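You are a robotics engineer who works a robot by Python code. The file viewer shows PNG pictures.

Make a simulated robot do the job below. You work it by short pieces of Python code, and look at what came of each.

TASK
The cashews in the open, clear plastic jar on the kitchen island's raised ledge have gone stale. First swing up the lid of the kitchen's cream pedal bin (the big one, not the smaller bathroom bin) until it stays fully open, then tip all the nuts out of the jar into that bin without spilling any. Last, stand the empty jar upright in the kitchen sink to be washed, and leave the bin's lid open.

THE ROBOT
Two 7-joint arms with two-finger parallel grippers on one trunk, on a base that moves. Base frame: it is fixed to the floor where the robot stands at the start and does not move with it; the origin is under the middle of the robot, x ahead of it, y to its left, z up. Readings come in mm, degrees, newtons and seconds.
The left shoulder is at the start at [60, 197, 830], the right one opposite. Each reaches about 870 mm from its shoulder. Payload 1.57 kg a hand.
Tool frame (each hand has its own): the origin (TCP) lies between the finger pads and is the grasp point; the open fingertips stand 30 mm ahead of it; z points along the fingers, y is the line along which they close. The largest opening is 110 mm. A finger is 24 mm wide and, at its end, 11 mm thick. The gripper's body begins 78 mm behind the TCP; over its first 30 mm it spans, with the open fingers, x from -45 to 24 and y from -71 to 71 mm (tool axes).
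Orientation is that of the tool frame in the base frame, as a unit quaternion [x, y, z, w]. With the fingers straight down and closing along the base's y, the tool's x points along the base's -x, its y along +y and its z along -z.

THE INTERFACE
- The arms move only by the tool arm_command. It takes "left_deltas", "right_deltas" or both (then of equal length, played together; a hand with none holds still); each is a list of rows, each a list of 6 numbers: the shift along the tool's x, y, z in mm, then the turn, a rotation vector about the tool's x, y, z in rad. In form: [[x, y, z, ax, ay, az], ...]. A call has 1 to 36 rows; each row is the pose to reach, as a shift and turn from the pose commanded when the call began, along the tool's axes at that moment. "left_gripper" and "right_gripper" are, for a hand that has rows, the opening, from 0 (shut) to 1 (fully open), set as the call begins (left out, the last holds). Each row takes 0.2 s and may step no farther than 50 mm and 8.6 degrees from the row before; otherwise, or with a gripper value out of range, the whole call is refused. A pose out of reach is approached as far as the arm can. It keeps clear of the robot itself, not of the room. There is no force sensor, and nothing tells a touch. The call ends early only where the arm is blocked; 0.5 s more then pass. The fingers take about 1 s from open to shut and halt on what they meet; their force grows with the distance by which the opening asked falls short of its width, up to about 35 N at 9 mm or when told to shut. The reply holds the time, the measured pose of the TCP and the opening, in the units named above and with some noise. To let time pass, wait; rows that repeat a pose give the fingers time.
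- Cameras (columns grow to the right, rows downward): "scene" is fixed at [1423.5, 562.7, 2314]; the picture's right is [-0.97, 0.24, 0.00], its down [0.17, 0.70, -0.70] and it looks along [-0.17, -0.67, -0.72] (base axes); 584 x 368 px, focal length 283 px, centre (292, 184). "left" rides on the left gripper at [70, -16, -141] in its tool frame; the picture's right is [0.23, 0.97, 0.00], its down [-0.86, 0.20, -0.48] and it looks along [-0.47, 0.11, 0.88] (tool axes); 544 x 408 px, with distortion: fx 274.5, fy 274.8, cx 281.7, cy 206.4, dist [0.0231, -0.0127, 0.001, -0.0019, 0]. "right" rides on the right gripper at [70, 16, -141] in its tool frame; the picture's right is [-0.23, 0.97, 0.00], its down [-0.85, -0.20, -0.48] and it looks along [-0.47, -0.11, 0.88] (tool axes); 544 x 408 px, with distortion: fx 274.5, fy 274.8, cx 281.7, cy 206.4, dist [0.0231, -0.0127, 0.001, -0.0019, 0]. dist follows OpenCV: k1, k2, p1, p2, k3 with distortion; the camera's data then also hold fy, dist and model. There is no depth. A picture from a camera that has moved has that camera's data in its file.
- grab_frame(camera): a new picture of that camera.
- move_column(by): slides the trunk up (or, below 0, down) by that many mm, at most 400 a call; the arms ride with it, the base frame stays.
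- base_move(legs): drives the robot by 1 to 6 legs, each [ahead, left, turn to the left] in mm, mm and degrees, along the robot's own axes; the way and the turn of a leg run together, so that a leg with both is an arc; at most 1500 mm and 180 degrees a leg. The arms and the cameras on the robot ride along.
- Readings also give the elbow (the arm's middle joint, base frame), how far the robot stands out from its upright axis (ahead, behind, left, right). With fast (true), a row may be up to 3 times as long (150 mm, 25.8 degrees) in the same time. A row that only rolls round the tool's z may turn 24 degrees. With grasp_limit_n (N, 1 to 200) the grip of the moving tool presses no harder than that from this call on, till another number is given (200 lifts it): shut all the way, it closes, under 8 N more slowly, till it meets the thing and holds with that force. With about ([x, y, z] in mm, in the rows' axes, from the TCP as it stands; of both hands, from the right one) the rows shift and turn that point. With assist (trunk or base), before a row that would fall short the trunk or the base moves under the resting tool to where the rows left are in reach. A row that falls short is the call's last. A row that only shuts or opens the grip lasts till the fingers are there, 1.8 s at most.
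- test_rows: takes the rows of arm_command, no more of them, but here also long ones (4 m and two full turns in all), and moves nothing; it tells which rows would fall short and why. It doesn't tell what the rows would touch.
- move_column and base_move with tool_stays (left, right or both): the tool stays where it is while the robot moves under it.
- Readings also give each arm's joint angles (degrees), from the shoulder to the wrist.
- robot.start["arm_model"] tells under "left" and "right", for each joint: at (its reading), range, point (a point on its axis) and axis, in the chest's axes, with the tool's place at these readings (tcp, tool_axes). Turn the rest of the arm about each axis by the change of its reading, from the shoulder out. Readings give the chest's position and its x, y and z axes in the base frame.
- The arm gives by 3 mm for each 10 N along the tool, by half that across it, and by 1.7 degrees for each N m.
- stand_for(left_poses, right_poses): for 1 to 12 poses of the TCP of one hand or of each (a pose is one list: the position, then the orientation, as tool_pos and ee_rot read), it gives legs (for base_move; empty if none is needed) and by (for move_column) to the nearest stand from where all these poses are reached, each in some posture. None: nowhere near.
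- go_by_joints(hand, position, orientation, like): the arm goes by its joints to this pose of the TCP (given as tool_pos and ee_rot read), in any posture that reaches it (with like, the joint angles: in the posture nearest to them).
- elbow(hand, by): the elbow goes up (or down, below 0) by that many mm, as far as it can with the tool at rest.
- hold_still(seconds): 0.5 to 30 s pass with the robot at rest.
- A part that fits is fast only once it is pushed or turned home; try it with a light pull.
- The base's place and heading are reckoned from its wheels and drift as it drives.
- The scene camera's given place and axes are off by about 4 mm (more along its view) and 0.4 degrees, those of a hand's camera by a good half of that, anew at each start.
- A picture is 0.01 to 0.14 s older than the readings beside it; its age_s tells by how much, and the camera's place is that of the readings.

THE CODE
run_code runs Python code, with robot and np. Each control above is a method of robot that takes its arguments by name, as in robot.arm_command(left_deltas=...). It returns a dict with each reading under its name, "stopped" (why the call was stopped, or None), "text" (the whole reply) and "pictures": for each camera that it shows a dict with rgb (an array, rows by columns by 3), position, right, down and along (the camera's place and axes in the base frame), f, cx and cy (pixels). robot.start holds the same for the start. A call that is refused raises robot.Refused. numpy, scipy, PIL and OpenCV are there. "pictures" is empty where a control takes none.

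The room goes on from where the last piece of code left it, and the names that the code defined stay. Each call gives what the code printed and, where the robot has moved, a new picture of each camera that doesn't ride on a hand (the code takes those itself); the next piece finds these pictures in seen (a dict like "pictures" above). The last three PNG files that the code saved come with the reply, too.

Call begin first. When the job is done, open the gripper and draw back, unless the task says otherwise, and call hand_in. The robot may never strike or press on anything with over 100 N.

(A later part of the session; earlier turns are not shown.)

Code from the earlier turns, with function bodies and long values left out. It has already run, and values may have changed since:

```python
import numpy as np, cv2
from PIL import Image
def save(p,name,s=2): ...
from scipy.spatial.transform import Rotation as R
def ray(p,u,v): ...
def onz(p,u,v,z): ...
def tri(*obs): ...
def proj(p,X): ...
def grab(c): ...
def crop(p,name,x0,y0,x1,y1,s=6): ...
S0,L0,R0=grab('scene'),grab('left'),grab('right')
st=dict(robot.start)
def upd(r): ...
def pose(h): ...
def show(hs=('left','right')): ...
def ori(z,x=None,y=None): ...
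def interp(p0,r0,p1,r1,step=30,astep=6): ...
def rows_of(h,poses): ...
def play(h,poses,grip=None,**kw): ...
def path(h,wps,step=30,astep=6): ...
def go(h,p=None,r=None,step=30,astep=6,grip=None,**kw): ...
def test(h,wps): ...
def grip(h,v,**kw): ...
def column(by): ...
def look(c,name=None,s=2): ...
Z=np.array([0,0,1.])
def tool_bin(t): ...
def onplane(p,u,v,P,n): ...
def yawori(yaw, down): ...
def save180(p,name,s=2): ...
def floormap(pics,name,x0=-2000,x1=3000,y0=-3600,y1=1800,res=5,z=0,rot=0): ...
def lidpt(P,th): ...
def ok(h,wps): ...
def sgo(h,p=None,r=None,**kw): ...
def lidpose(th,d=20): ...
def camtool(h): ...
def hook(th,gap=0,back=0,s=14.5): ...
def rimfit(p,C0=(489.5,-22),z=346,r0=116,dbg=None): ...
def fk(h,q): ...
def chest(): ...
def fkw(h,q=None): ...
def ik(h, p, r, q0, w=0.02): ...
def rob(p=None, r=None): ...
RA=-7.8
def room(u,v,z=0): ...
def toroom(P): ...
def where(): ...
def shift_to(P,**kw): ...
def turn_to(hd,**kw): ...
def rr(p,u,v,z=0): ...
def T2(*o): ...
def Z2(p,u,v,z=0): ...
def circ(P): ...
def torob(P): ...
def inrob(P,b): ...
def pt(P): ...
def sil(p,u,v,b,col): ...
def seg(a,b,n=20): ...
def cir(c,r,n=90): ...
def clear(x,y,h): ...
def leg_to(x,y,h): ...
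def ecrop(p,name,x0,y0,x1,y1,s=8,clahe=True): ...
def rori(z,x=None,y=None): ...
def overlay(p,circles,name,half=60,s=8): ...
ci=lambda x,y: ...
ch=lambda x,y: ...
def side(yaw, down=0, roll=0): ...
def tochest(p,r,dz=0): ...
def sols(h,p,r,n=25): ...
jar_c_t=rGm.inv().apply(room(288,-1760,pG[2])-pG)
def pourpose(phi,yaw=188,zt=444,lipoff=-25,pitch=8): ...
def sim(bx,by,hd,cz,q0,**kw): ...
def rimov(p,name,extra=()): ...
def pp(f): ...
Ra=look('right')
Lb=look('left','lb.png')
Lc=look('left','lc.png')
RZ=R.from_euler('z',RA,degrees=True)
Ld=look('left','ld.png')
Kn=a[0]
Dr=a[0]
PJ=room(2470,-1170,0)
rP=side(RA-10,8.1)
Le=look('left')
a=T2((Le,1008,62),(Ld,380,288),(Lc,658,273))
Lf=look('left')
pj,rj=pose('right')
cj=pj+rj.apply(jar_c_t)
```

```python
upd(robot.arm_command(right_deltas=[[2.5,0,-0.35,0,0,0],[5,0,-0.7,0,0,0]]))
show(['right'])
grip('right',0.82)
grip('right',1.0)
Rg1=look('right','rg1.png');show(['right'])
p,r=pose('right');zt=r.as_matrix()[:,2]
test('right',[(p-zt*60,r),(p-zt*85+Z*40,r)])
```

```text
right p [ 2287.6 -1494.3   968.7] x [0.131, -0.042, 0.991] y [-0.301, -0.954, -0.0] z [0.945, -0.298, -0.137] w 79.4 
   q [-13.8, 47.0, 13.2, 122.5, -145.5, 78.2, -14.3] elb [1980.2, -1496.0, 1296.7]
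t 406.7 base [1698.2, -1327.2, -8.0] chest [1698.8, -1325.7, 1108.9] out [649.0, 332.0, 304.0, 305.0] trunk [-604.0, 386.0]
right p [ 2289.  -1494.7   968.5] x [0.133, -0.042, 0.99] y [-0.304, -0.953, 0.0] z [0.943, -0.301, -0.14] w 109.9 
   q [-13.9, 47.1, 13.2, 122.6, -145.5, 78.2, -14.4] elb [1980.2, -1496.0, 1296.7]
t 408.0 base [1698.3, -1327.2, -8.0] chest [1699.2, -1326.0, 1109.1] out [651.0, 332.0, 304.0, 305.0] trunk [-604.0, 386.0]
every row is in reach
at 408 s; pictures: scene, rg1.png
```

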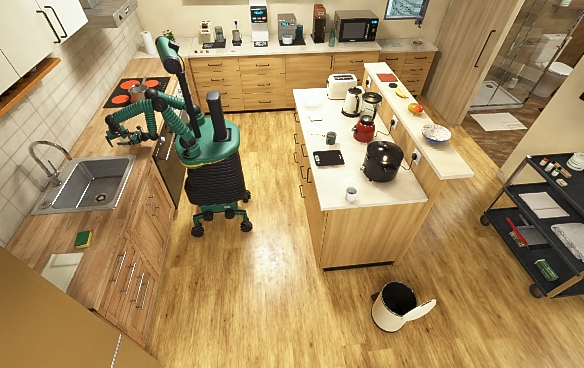

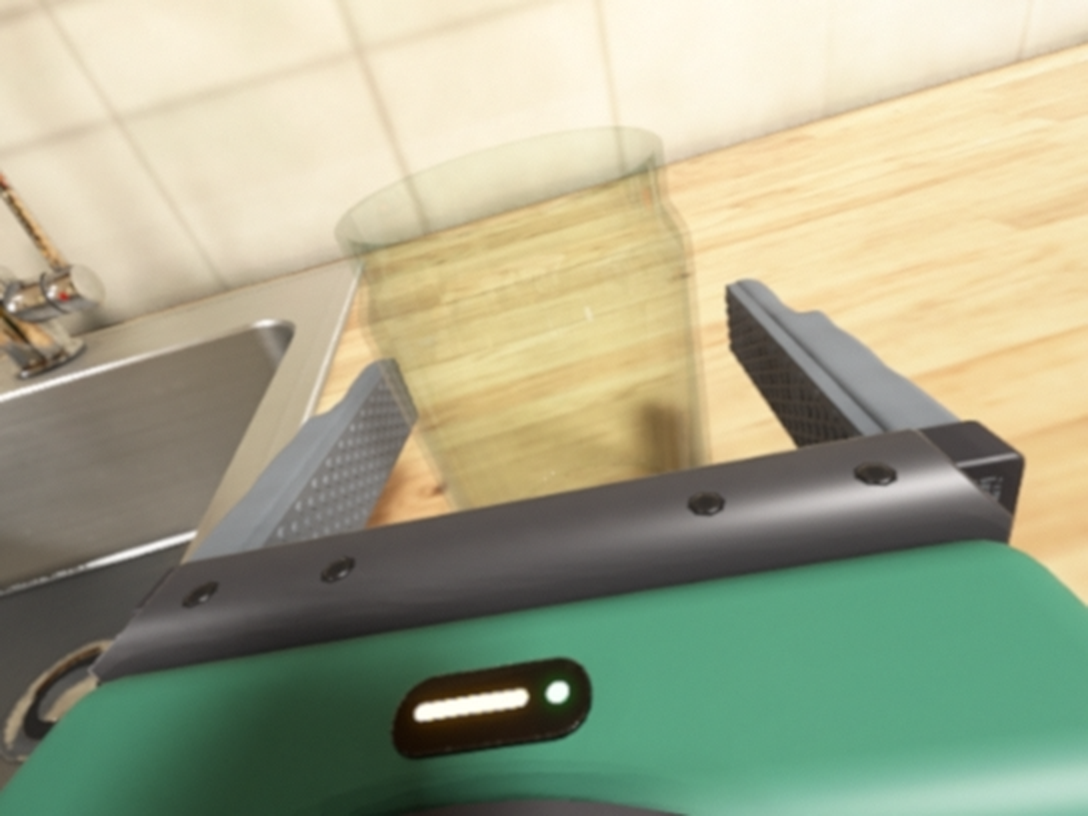

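```python
play('right',path('right',[(p-zt*60,r),(p-zt*90+Z*45,r)],step=14))
Rg2=look('right','rg2.png')
sgo('right',*rob([530,-200,1120],side(-25,10)),step=25)
sgo('right',*rob([500,-400,1160],side(-45,15)),step=30)
column(60)
upd(robot.hold_still(seconds=0.7))
YL=-35
rL=RZ*yawori(YL,90)
sgo('left',cj+Z*1110,rL,step=25,astep=5)
upd(robot.hold_still(seconds=1))
Lg=look('left');show()
def jarcs(c,z0): return [(c+Z*z0,36),(c+Z*(z0+100),40),(c+Z*(z0+122),36)]
overlay(Lg,jarcs(cj,907),'c1.png',half=80,s=6)
```

```text
left hand would fall short: row 1 (row 1: the arm is stretched; short by 16.0 mm and 2.0 degrees; the last pose is in reach with the trunk moved by 100.0 mm; with assist the robot looks for a place from which the rows are in reach)
Traceback (most recent call last):
  File "code72", line 10, in <module>
    sgo('left',cj+Z*1110,rL,step=25,astep=5)
    ~~~^^^^^^^^^^^^^^^^^^^^^^^^^^^^^^^^^^^^^
  File "code14", line 10, in sgo
    raise RuntimeError('not reachable')
RuntimeError: not reachable
at 417 s; pictures: scene, rg2.png
```

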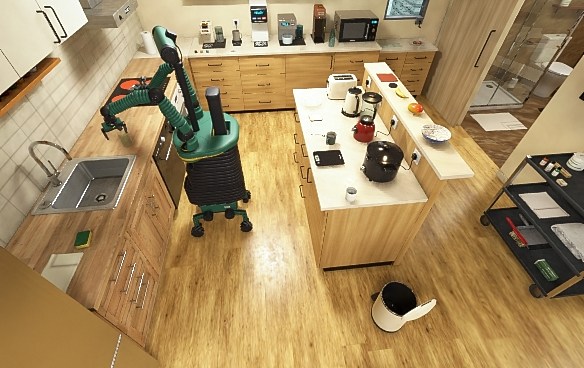

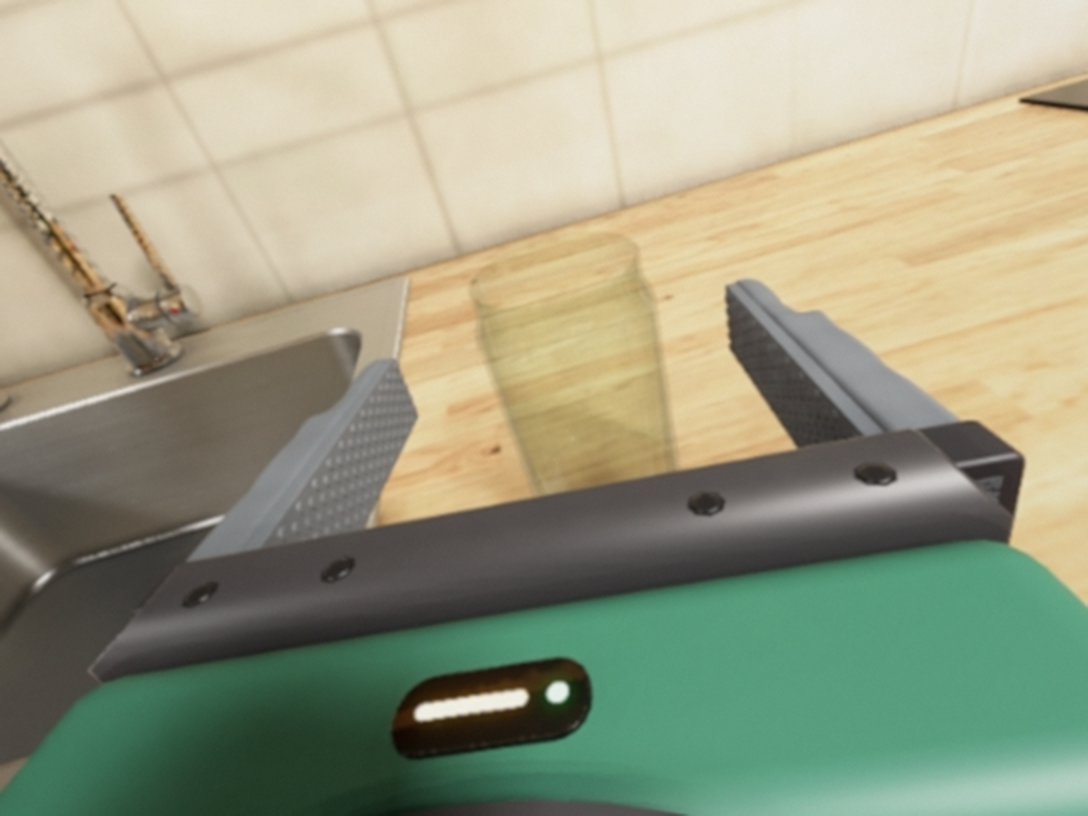

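```python
YL=-28
rL=RZ*yawori(YL,75);zL=rL.as_matrix()[:,2]
GL=cj+Z*(907+82)
sgo('left',GL-zL*120,rL,step=25,astep=5)
upd(robot.hold_still(seconds=1))
Lg=look('left');show()
def jarcs(c,z0): return [(c+Z*z0,36),(c+Z*(z0+100),40),(c+Z*(z0+122),36)]
overlay(Lg,jarcs(cj,907),'c1.png',half=80,s=6)
overlay(Rg2,jarcs(cj,907),'c2.png',half=90,s=5)
```

```text
left p [ 2262.4 -1472.8  1102.5] x [-0.778, 0.572, -0.26] y [0.592, 0.806, 0.004] z [0.211, -0.151, -0.966] w 109.8 
   q [-25.6, 36.3, 2.6, 71.0, -1.9, 57.6, -0.3] elb [1958.8, -1259.0, 1398.4]
right p [ 2137.8 -1794.9  1218.7] x [0.152, -0.209, 0.966] y [-0.8, -0.6, -0.004] z [0.58, -0.772, -0.259] w 109.9 
   q [6.7, -0.5, -1.5, 136.1, -122.5, 43.7, -37.3] elb [1760.4, -1539.3, 1481.6]
t 421.0 base [1698.2, -1327.2, -8.0] chest [1699.8, -1327.0, 1167.9] out [628.0, 332.0, 304.0, 474.0] trunk [-664.0, 326.0]
at 421 s; pictures: scene, left.png, c1.png, c2.png
```

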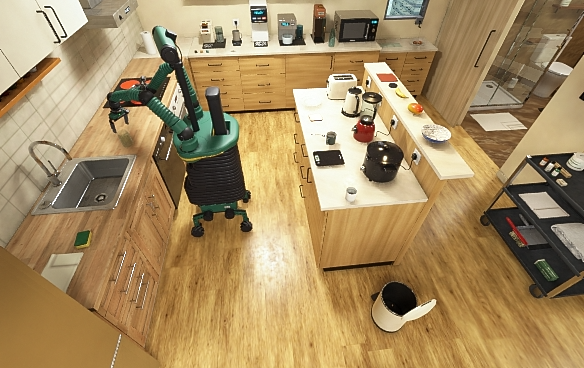

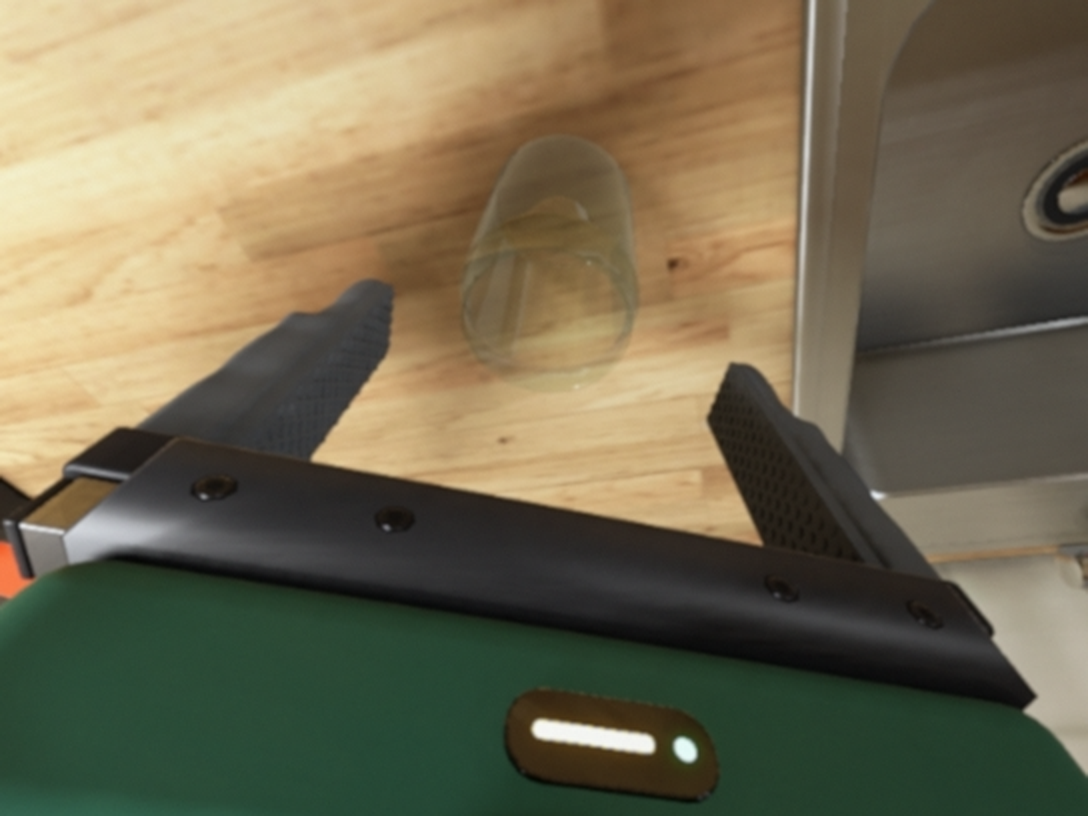

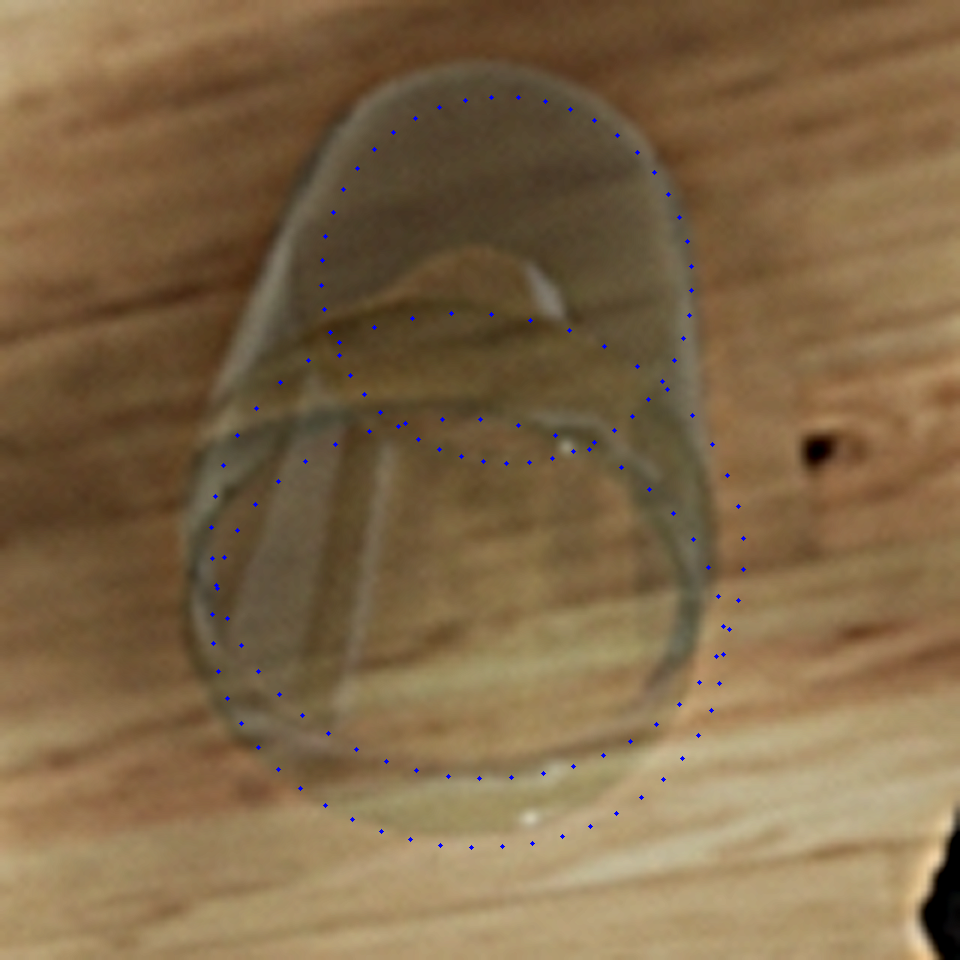

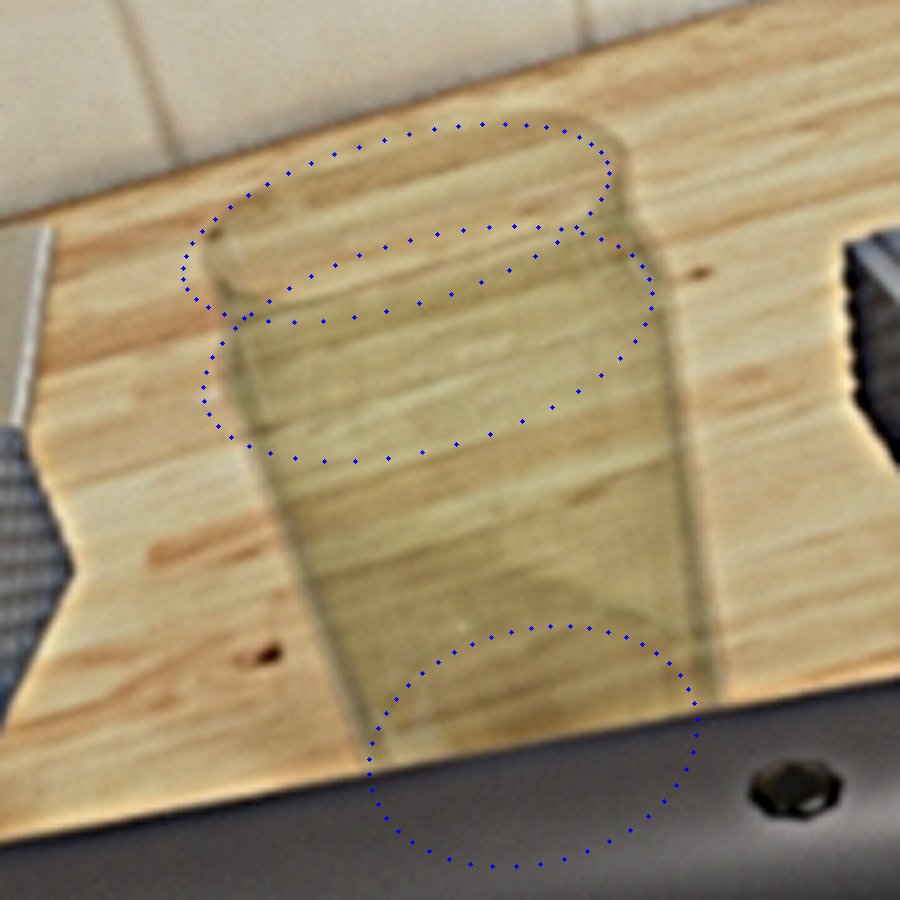

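```python
a=tri((Ra,385/2,250/2),(S0,210/3,475/3));print('spout tip',toroom(a[0]),a[1])
a=tri((Ra,320/2,42/2),(S0,128/3,424/3));print('spout top',toroom(a[0]),a[1])
cj=cj-4*rL.as_matrix()[:,1];cj[2]=0
GL=cj+Z*(907+82)
go('left',GL-zL*65,rL,step=15)
go('left',GL,rL,step=12)
Lh=look('left','lh.png')
grip('left',0.0,grasp_limit_n=15)
upd(robot.hold_still(seconds=0.6))
Li=look('left','li.png');show(['left'])
```

```text
spout tip [2602.5 -774.8 1126.4] [3.9888028650340503, 3.988802865034331]
spout top [2686.1 -778.7 1263.1] [1.4787669479657966, 1.4787669479657168]
left p [ 2281.7 -1494.9   988.6] x [-0.785, 0.561, -0.264] y [0.583, 0.813, -0.007] z [0.211, -0.159, -0.964] w 78.6 
   q [-26.1, 49.3, 2.6, 70.0, -2.1, 45.3, 0.8] elb [1996.9, -1283.6, 1344.7]
t 426.8 base [1698.2, -1327.2, -8.0] chest [1699.8, -1327.2, 1168.0] out [642.0, 332.0, 304.0, 475.0] trunk [-664.0, 326.0]
at 427 s; pictures: scene, lh.png, li.png
```

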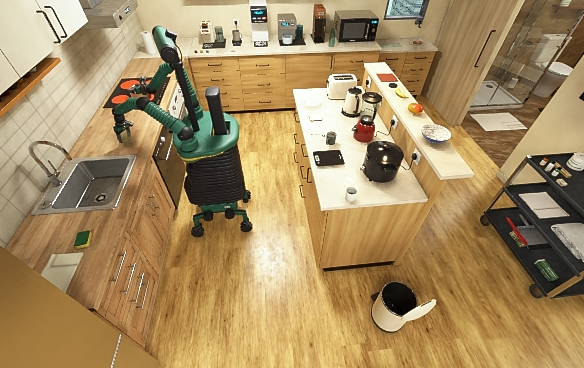

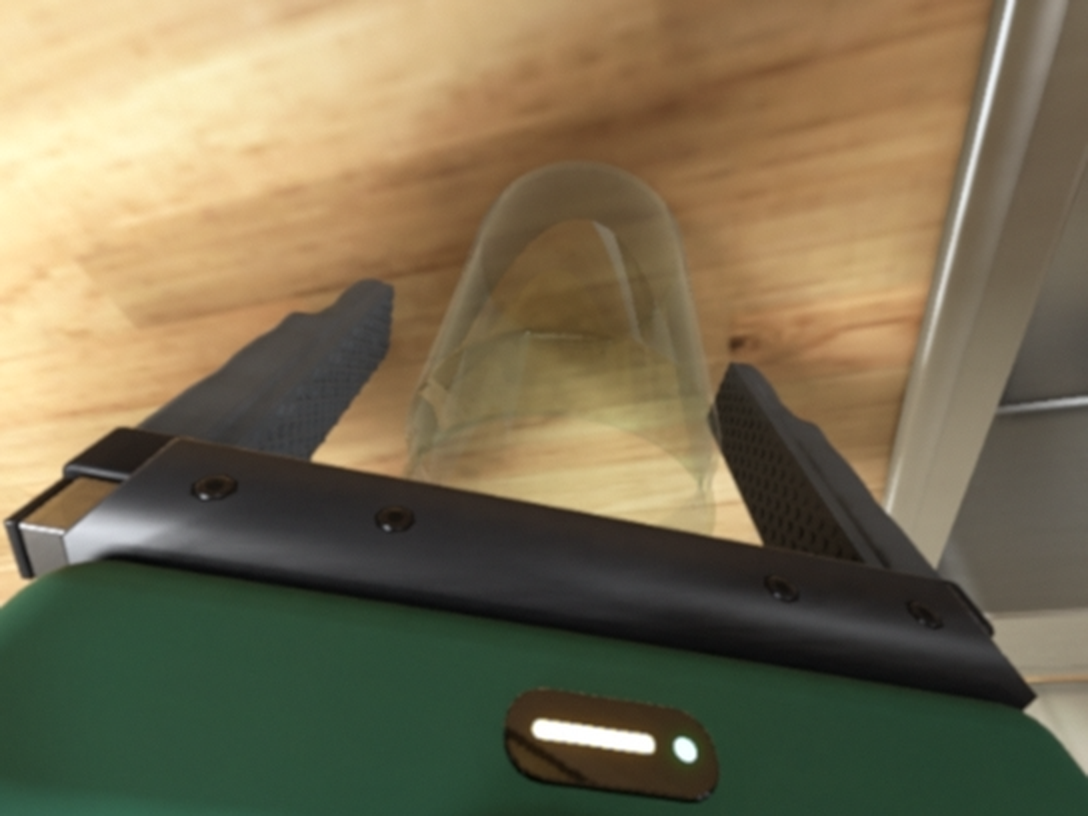

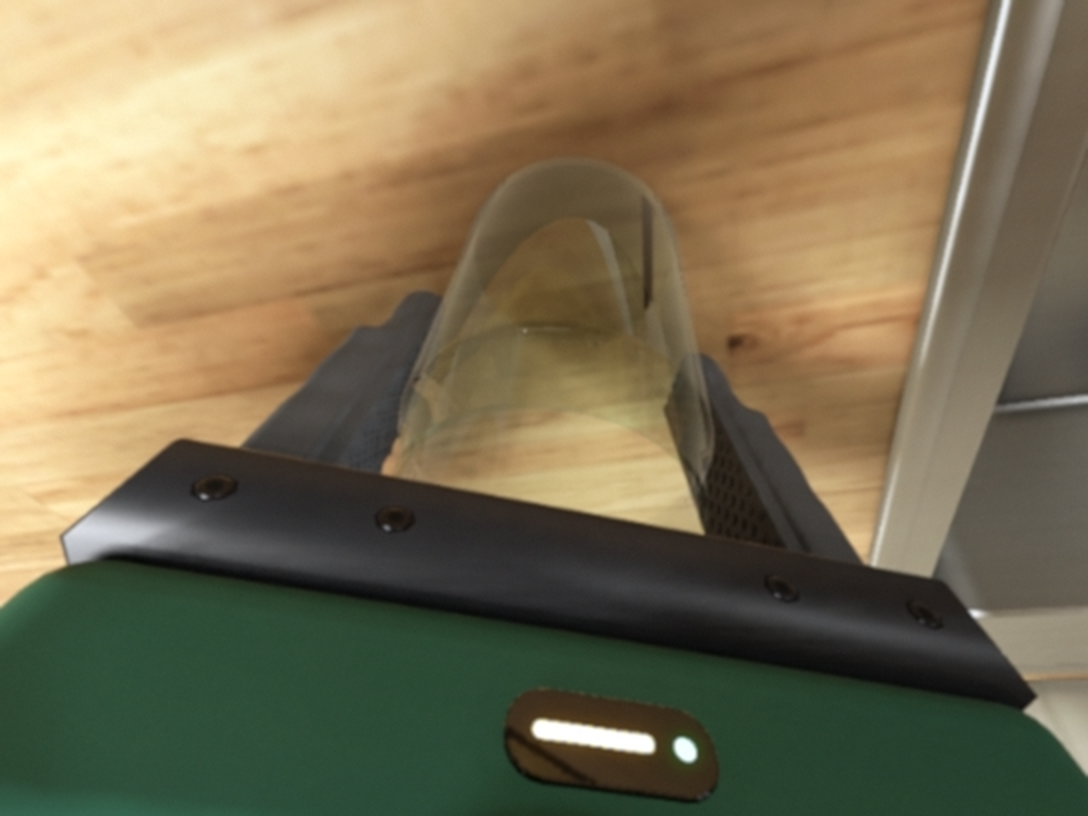

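```python
pl,rl=pose('left');hJ=pl[2]-907
rS=R.from_euler('z',24,degrees=True)*rl
PS=room(2555,-880,0)
wps=[(pl+Z*50,rl),(room(2495,-885,pl[2]+50),rS),(room(2505,-882,935),rS),(PS+Z*880,rS),(PS+Z*(745+hJ+20),rS)]
if ok('left',wps+[(PS+Z*(725+hJ),rS)]):
    play('left',path('left',wps[:1],step=10))
    Lj0=look('left','lj0.png')
    play('left',path('left',wps[1:3],step=22,astep=4))
    Lj=look('left','lj.png')
    play('left',path('left',wps[3:],step=14))
    upd(robot.hold_still(seconds=0.6))
    Lk=look('left','lk.png')
show(['left']);print(hJ,toroom(pose('left')[0]))
```

```text
left p [ 2410.8 -1220.1   846.7] x [-0.945, 0.19, -0.266] y [0.2, 0.98, -0.009] z [0.259, -0.062, -0.964] w 78.6 
   q [0.5, 68.8, -1.1, 59.7, 4.7, 36.2, -8.0] elb [2082.8, -1172.0, 1246.5]
t 435.6 base [1698.2, -1327.2, -8.0] chest [1700.7, -1326.3, 1167.9] out [716.0, 332.0, 304.0, 473.0] trunk [-664.0, 326.0]
81.60000000000002 [2554.1 -881.6  846.7]
at 436 s; pictures: scene, lj0.png, lj.png, lk.png
```

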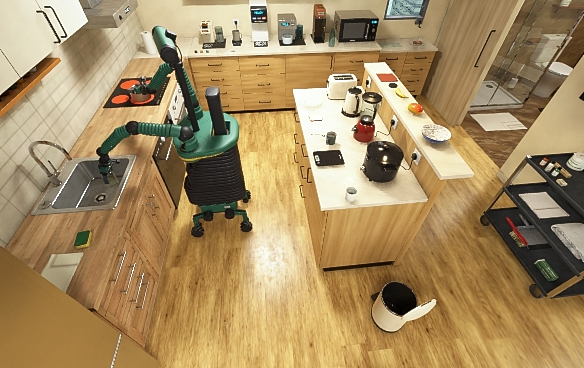

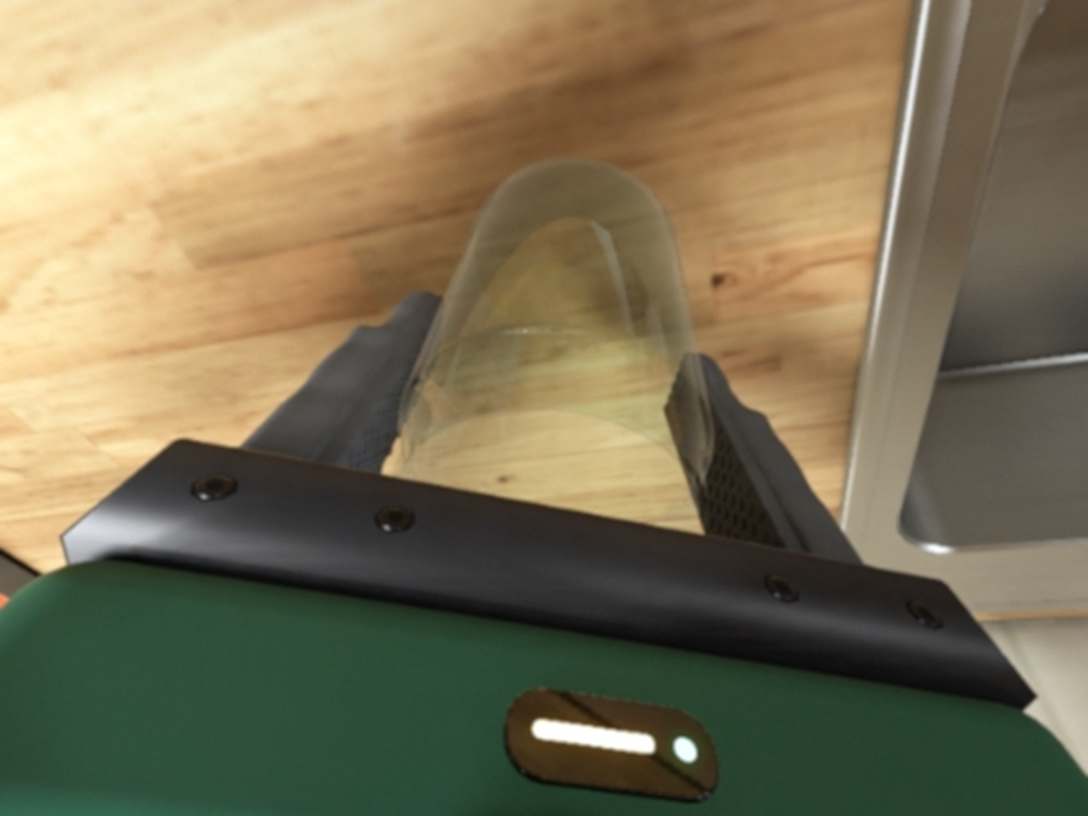

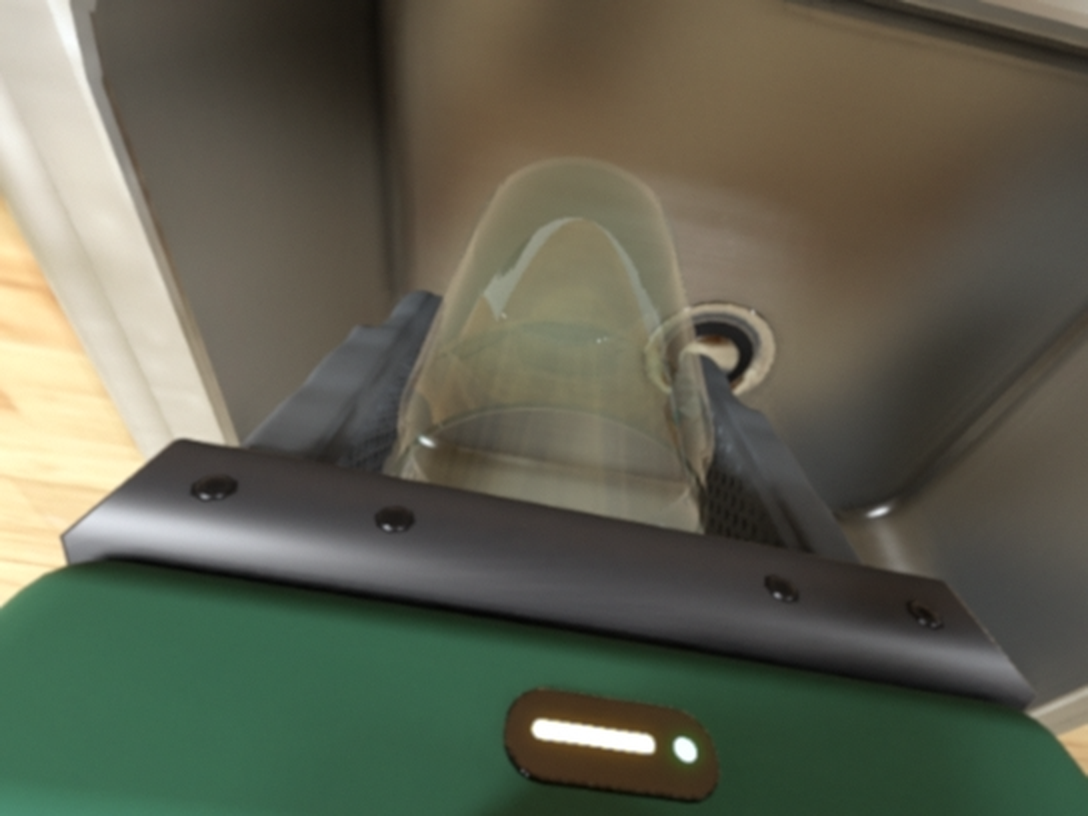

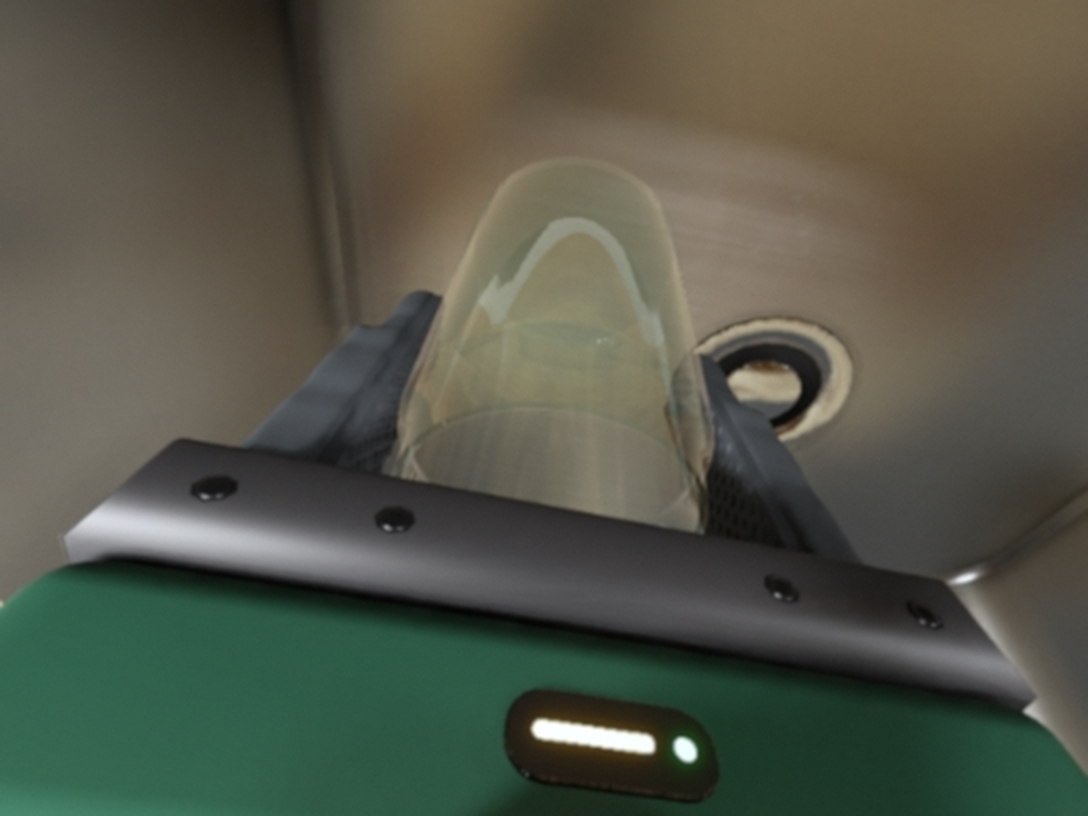

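```python
p0,r0=pose('left');dn=r0.inv().apply([0,0,-1.])
cmd=0
def stepdown(d):
    global cmd
    cmd+=d;upd(robot.arm_command(left_deltas=[list(map(float,np.r_[dn*d,0,0,0]))]*2))
stepdown(8);stepdown(6)
for i in range(9):
    lag=pose('left')[0][2]-(p0[2]-cmd);print(cmd,pose('left')[0][2],round(lag,1),st['chest position'])
    if lag>2.3: break
    stepdown(3)
Ll=look('left','ll.png');show(['left'])
```

```text
14 832.1 -0.6 [1701.0, -1326.2, 1167.9]
17 830.4 0.7 [1700.9, -1326.3, 1167.9]
20 826.9 0.2 [1700.9, -1326.3, 1167.9]
23 824.2 0.5 [1700.8, -1326.3, 1167.9]
26 821.1 0.4 [1700.9, -1326.3, 1167.9]
29 819.4 1.7 [1700.6, -1326.3, 1168.0]
32 819.3 4.6 [1699.3, -1327.6, 1169.0]
left p [ 2411.8 -1220.2   819.3] x [-0.945, 0.193, -0.265] y [0.201, 0.979, -0.005] z [0.259, -0.058, -0.964] w 78.6 
   q [0.4, 73.1, -1.2, 56.9, 4.6, 34.7, -7.8] elb [2089.1, -1174.5, 1228.0]
t 440.0 base [1698.3, -1327.2, -8.0] chest [1699.3, -1327.6, 1169.0] out [716.0, 332.0, 304.0, 474.0] trunk [-664.0, 326.0]
at 440 s; pictures: scene, ll.png
```

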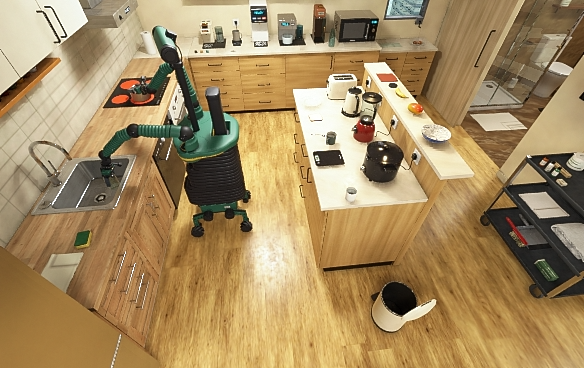

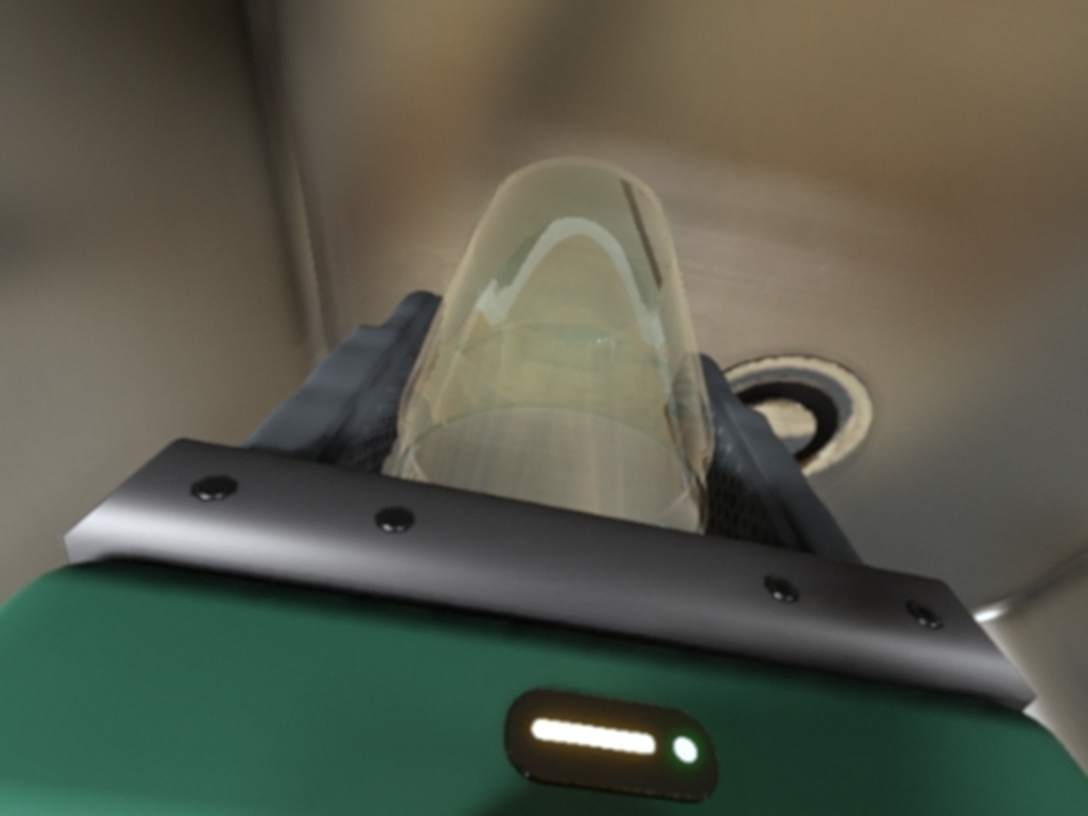

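```python
stepdown(-4)
grip('left',0.8);grip('left',0.96)
Lm=look('left','lm.png');show(['left'])
p,r=pose('left');zt=r.as_matrix()[:,2]
wps=[(p-zt*95,r),(room(2490,-885,1010),r)]
if ok('left',wps): play('left',path('left',wps,step=14))
upd(robot.hold_still(seconds=1.5))
Ln=look('left','ln.png');show(['left'])
cs_=p.copy();cs_[2]=0
overlay(Ln,jarcs(cs_,738),'c1.png',half=60,s=8)
```

```text
left p [ 2411.6 -1220.5   819.3] x [-0.947, 0.19, -0.261] y [0.201, 0.98, -0.016] z [0.252, -0.067, -0.965] w 105.6 
   q [0.7, 73.0, -0.8, 56.6, 4.7, 35.3, -8.1] elb [2086.5, -1176.0, 1224.2]
t 441.7 base [1698.3, -1327.2, -8.0] chest [1700.2, -1327.0, 1168.2] out [717.0, 332.0, 304.0, 473.0] trunk [-664.0, 326.0]
left p [ 2347.4 -1214.9  1010.6] x [-0.947, 0.19, -0.261] y [0.201, 0.98, -0.014] z [0.253, -0.065, -0.965] w 105.6 
   q [0.1, 39.4, -1.1, 83.9, 4.0, 41.7, -7.3] elb [2006.3, -1163.4, 1387.0]
t 446.7 base [1698.2, -1327.2, -8.0] chest [1698.8, -1327.8, 1168.9] out [651.0, 332.0, 304.0, 473.0] trunk [-664.0, 326.0]
at 447 s; pictures: scene, lm.png, ln.png, c1.png
```

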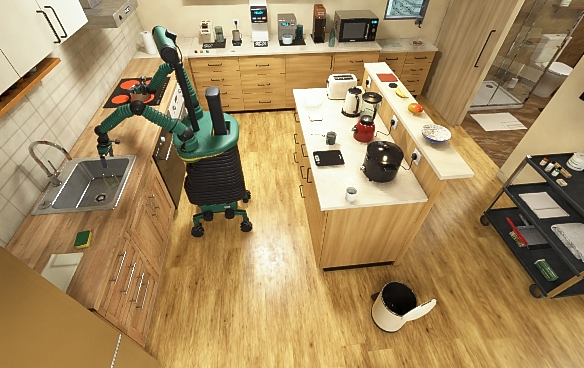

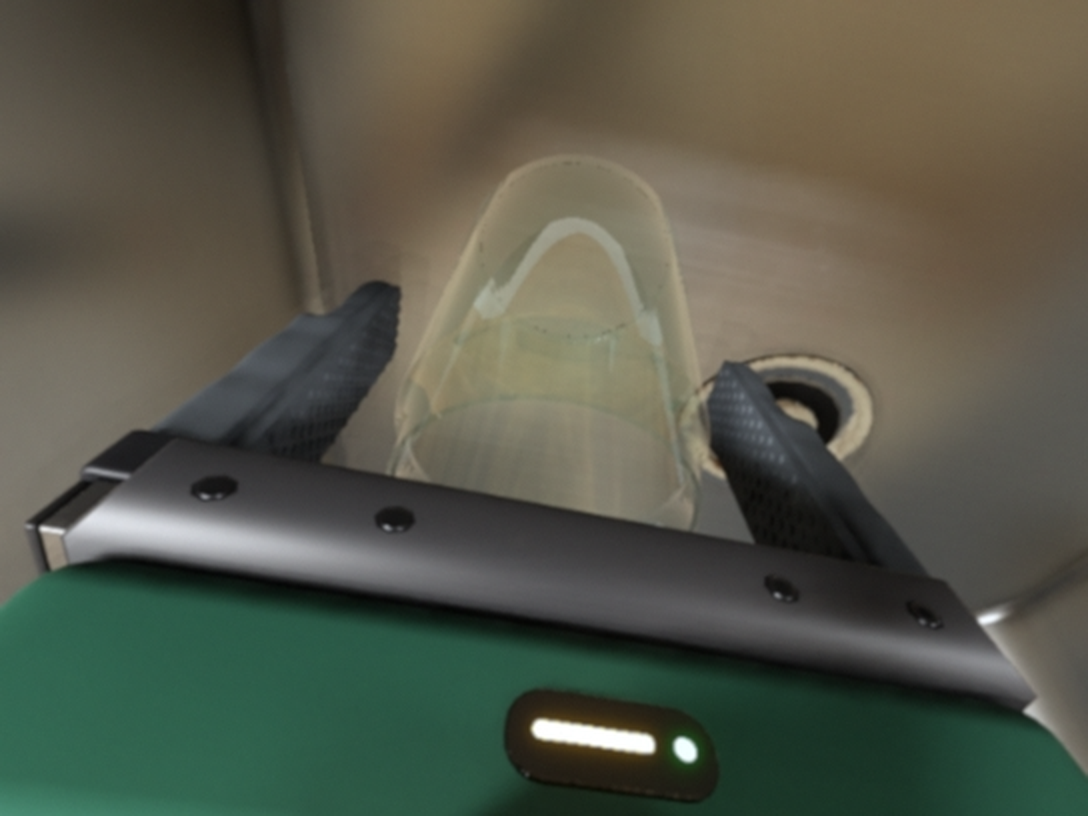

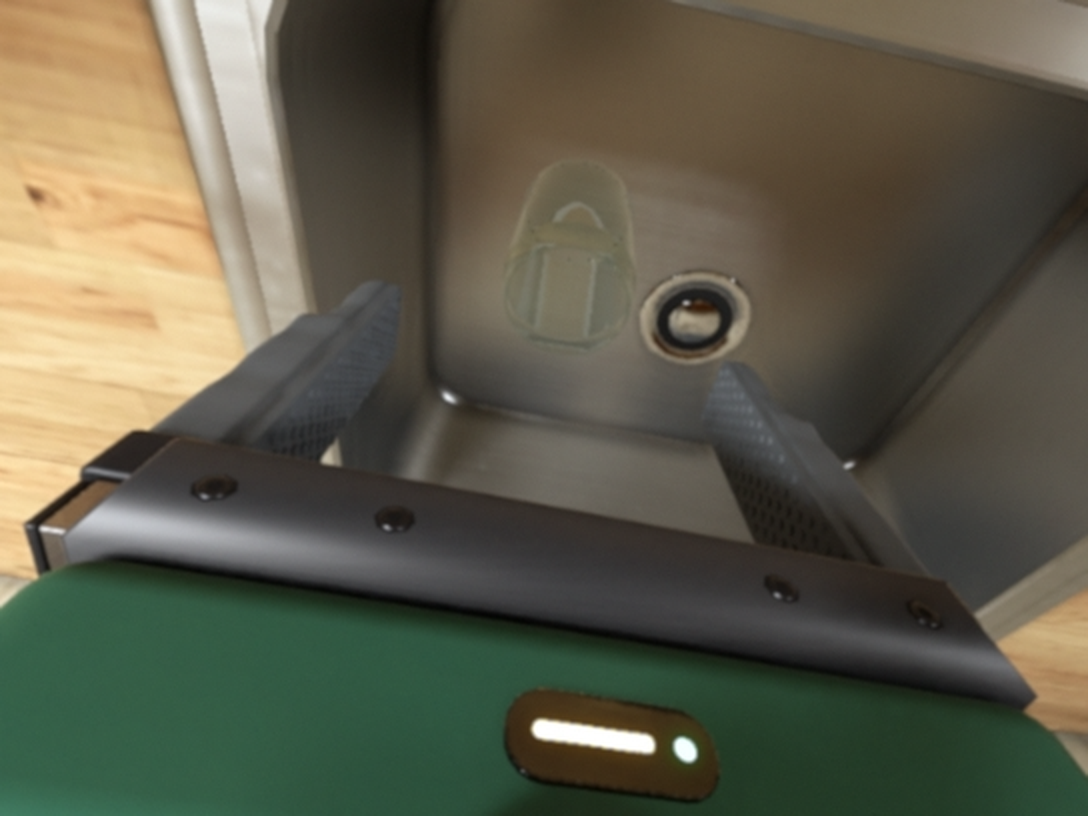

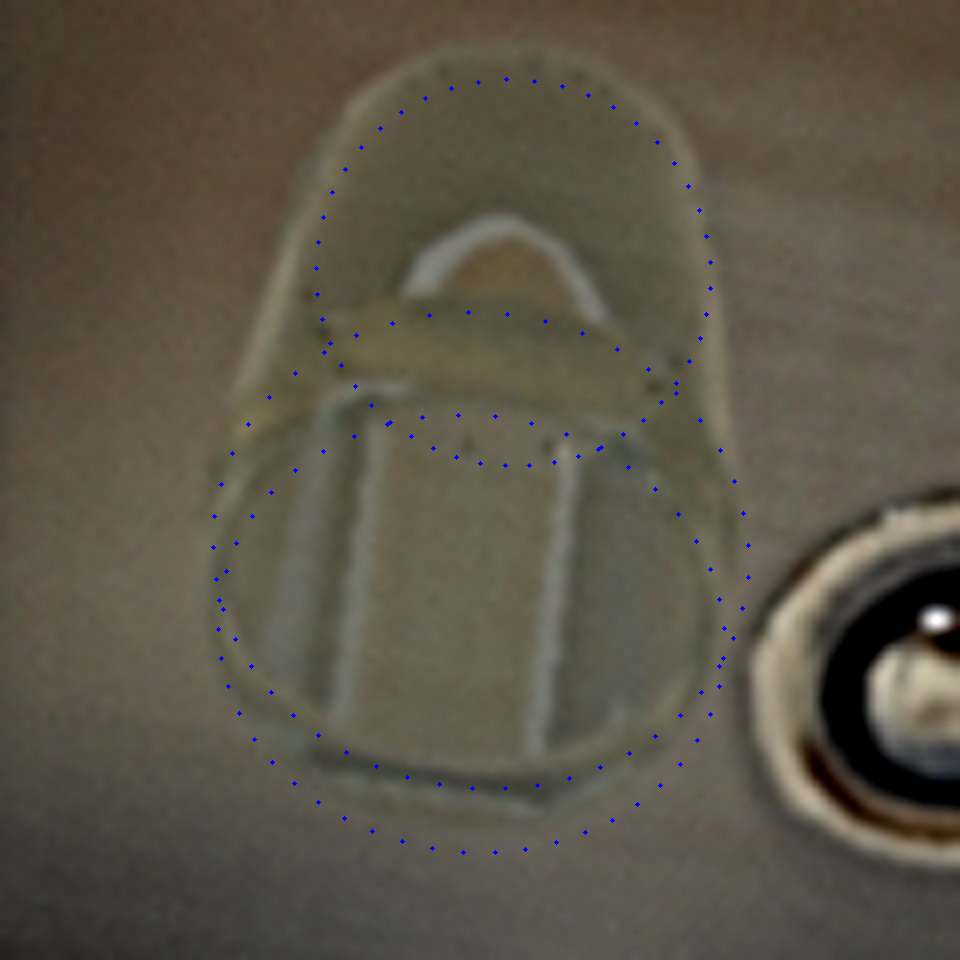

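```python
sgo('left',*rob([450,200,1170],yawori(0,72)),grip=1.0)
sgo('right',*rob([560,-250,1210],side(-28,15)))
shift_to(room(1740,-1080))
upd(robot.hold_still(seconds=2))
Sf=[grab('scene') for i in range(4)]
avg=np.mean([s['rgb'].astype(np.float32) for s in Sf],0)
Image.fromarray(avg.astype(np.uint8)).resize((1752,1104),Image.LANCZOS).save('final.png')
a0=S0['rgb'].astype(np.float32);g=avg.mean()/a0.mean()
d=np.abs(cv2.GaussianBlur(avg-a0*g,(0,0),0.7)).max(2)
Image.fromarray(np.clip(d*4,0,255).astype(np.uint8)).resize((1168,736),Image.NEAREST).save('diff.png')
Image.fromarray(avg[225:368,310:500].astype(np.uint8)).resize((1140,858),Image.BICUBIC).save('bin.png')
show()
```

```text
base room [ 1737.5 -1077.2] room heading 0.0 out [621.0, 318.0, 303.0, 326.0]
left p [ 2048.4 -1169.9  1168.5] x [-0.941, 0.138, -0.309] y [0.145, 0.989, 0.001] z [0.306, -0.044, -0.951] w 109.4 
   q [-2.2, -4.3, -2.4, 115.7, 0.1, 50.6, -1.0] elb [1671.8, -1118.5, 1485.0]
right p [ 2097.  -1630.9  1208.9] x [0.207, -0.151, 0.966] y [-0.587, -0.809, -0.001] z [0.782, -0.568, -0.257] w 109.9 
   q [-3.1, 4.8, 7.9, 132.6, -121.9, 46.3, -36.9] elb [1668.5, -1507.8, 1478.0]
t 454.4 base [1575.4, -1303.1, -7.8] chest [1576.3, -1305.8, 1168.7] out [620.0, 319.0, 303.0, 327.0] trunk [-664.0, 326.0]
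at 454 s; pictures: scene, final.png, diff.png, bin.png
```

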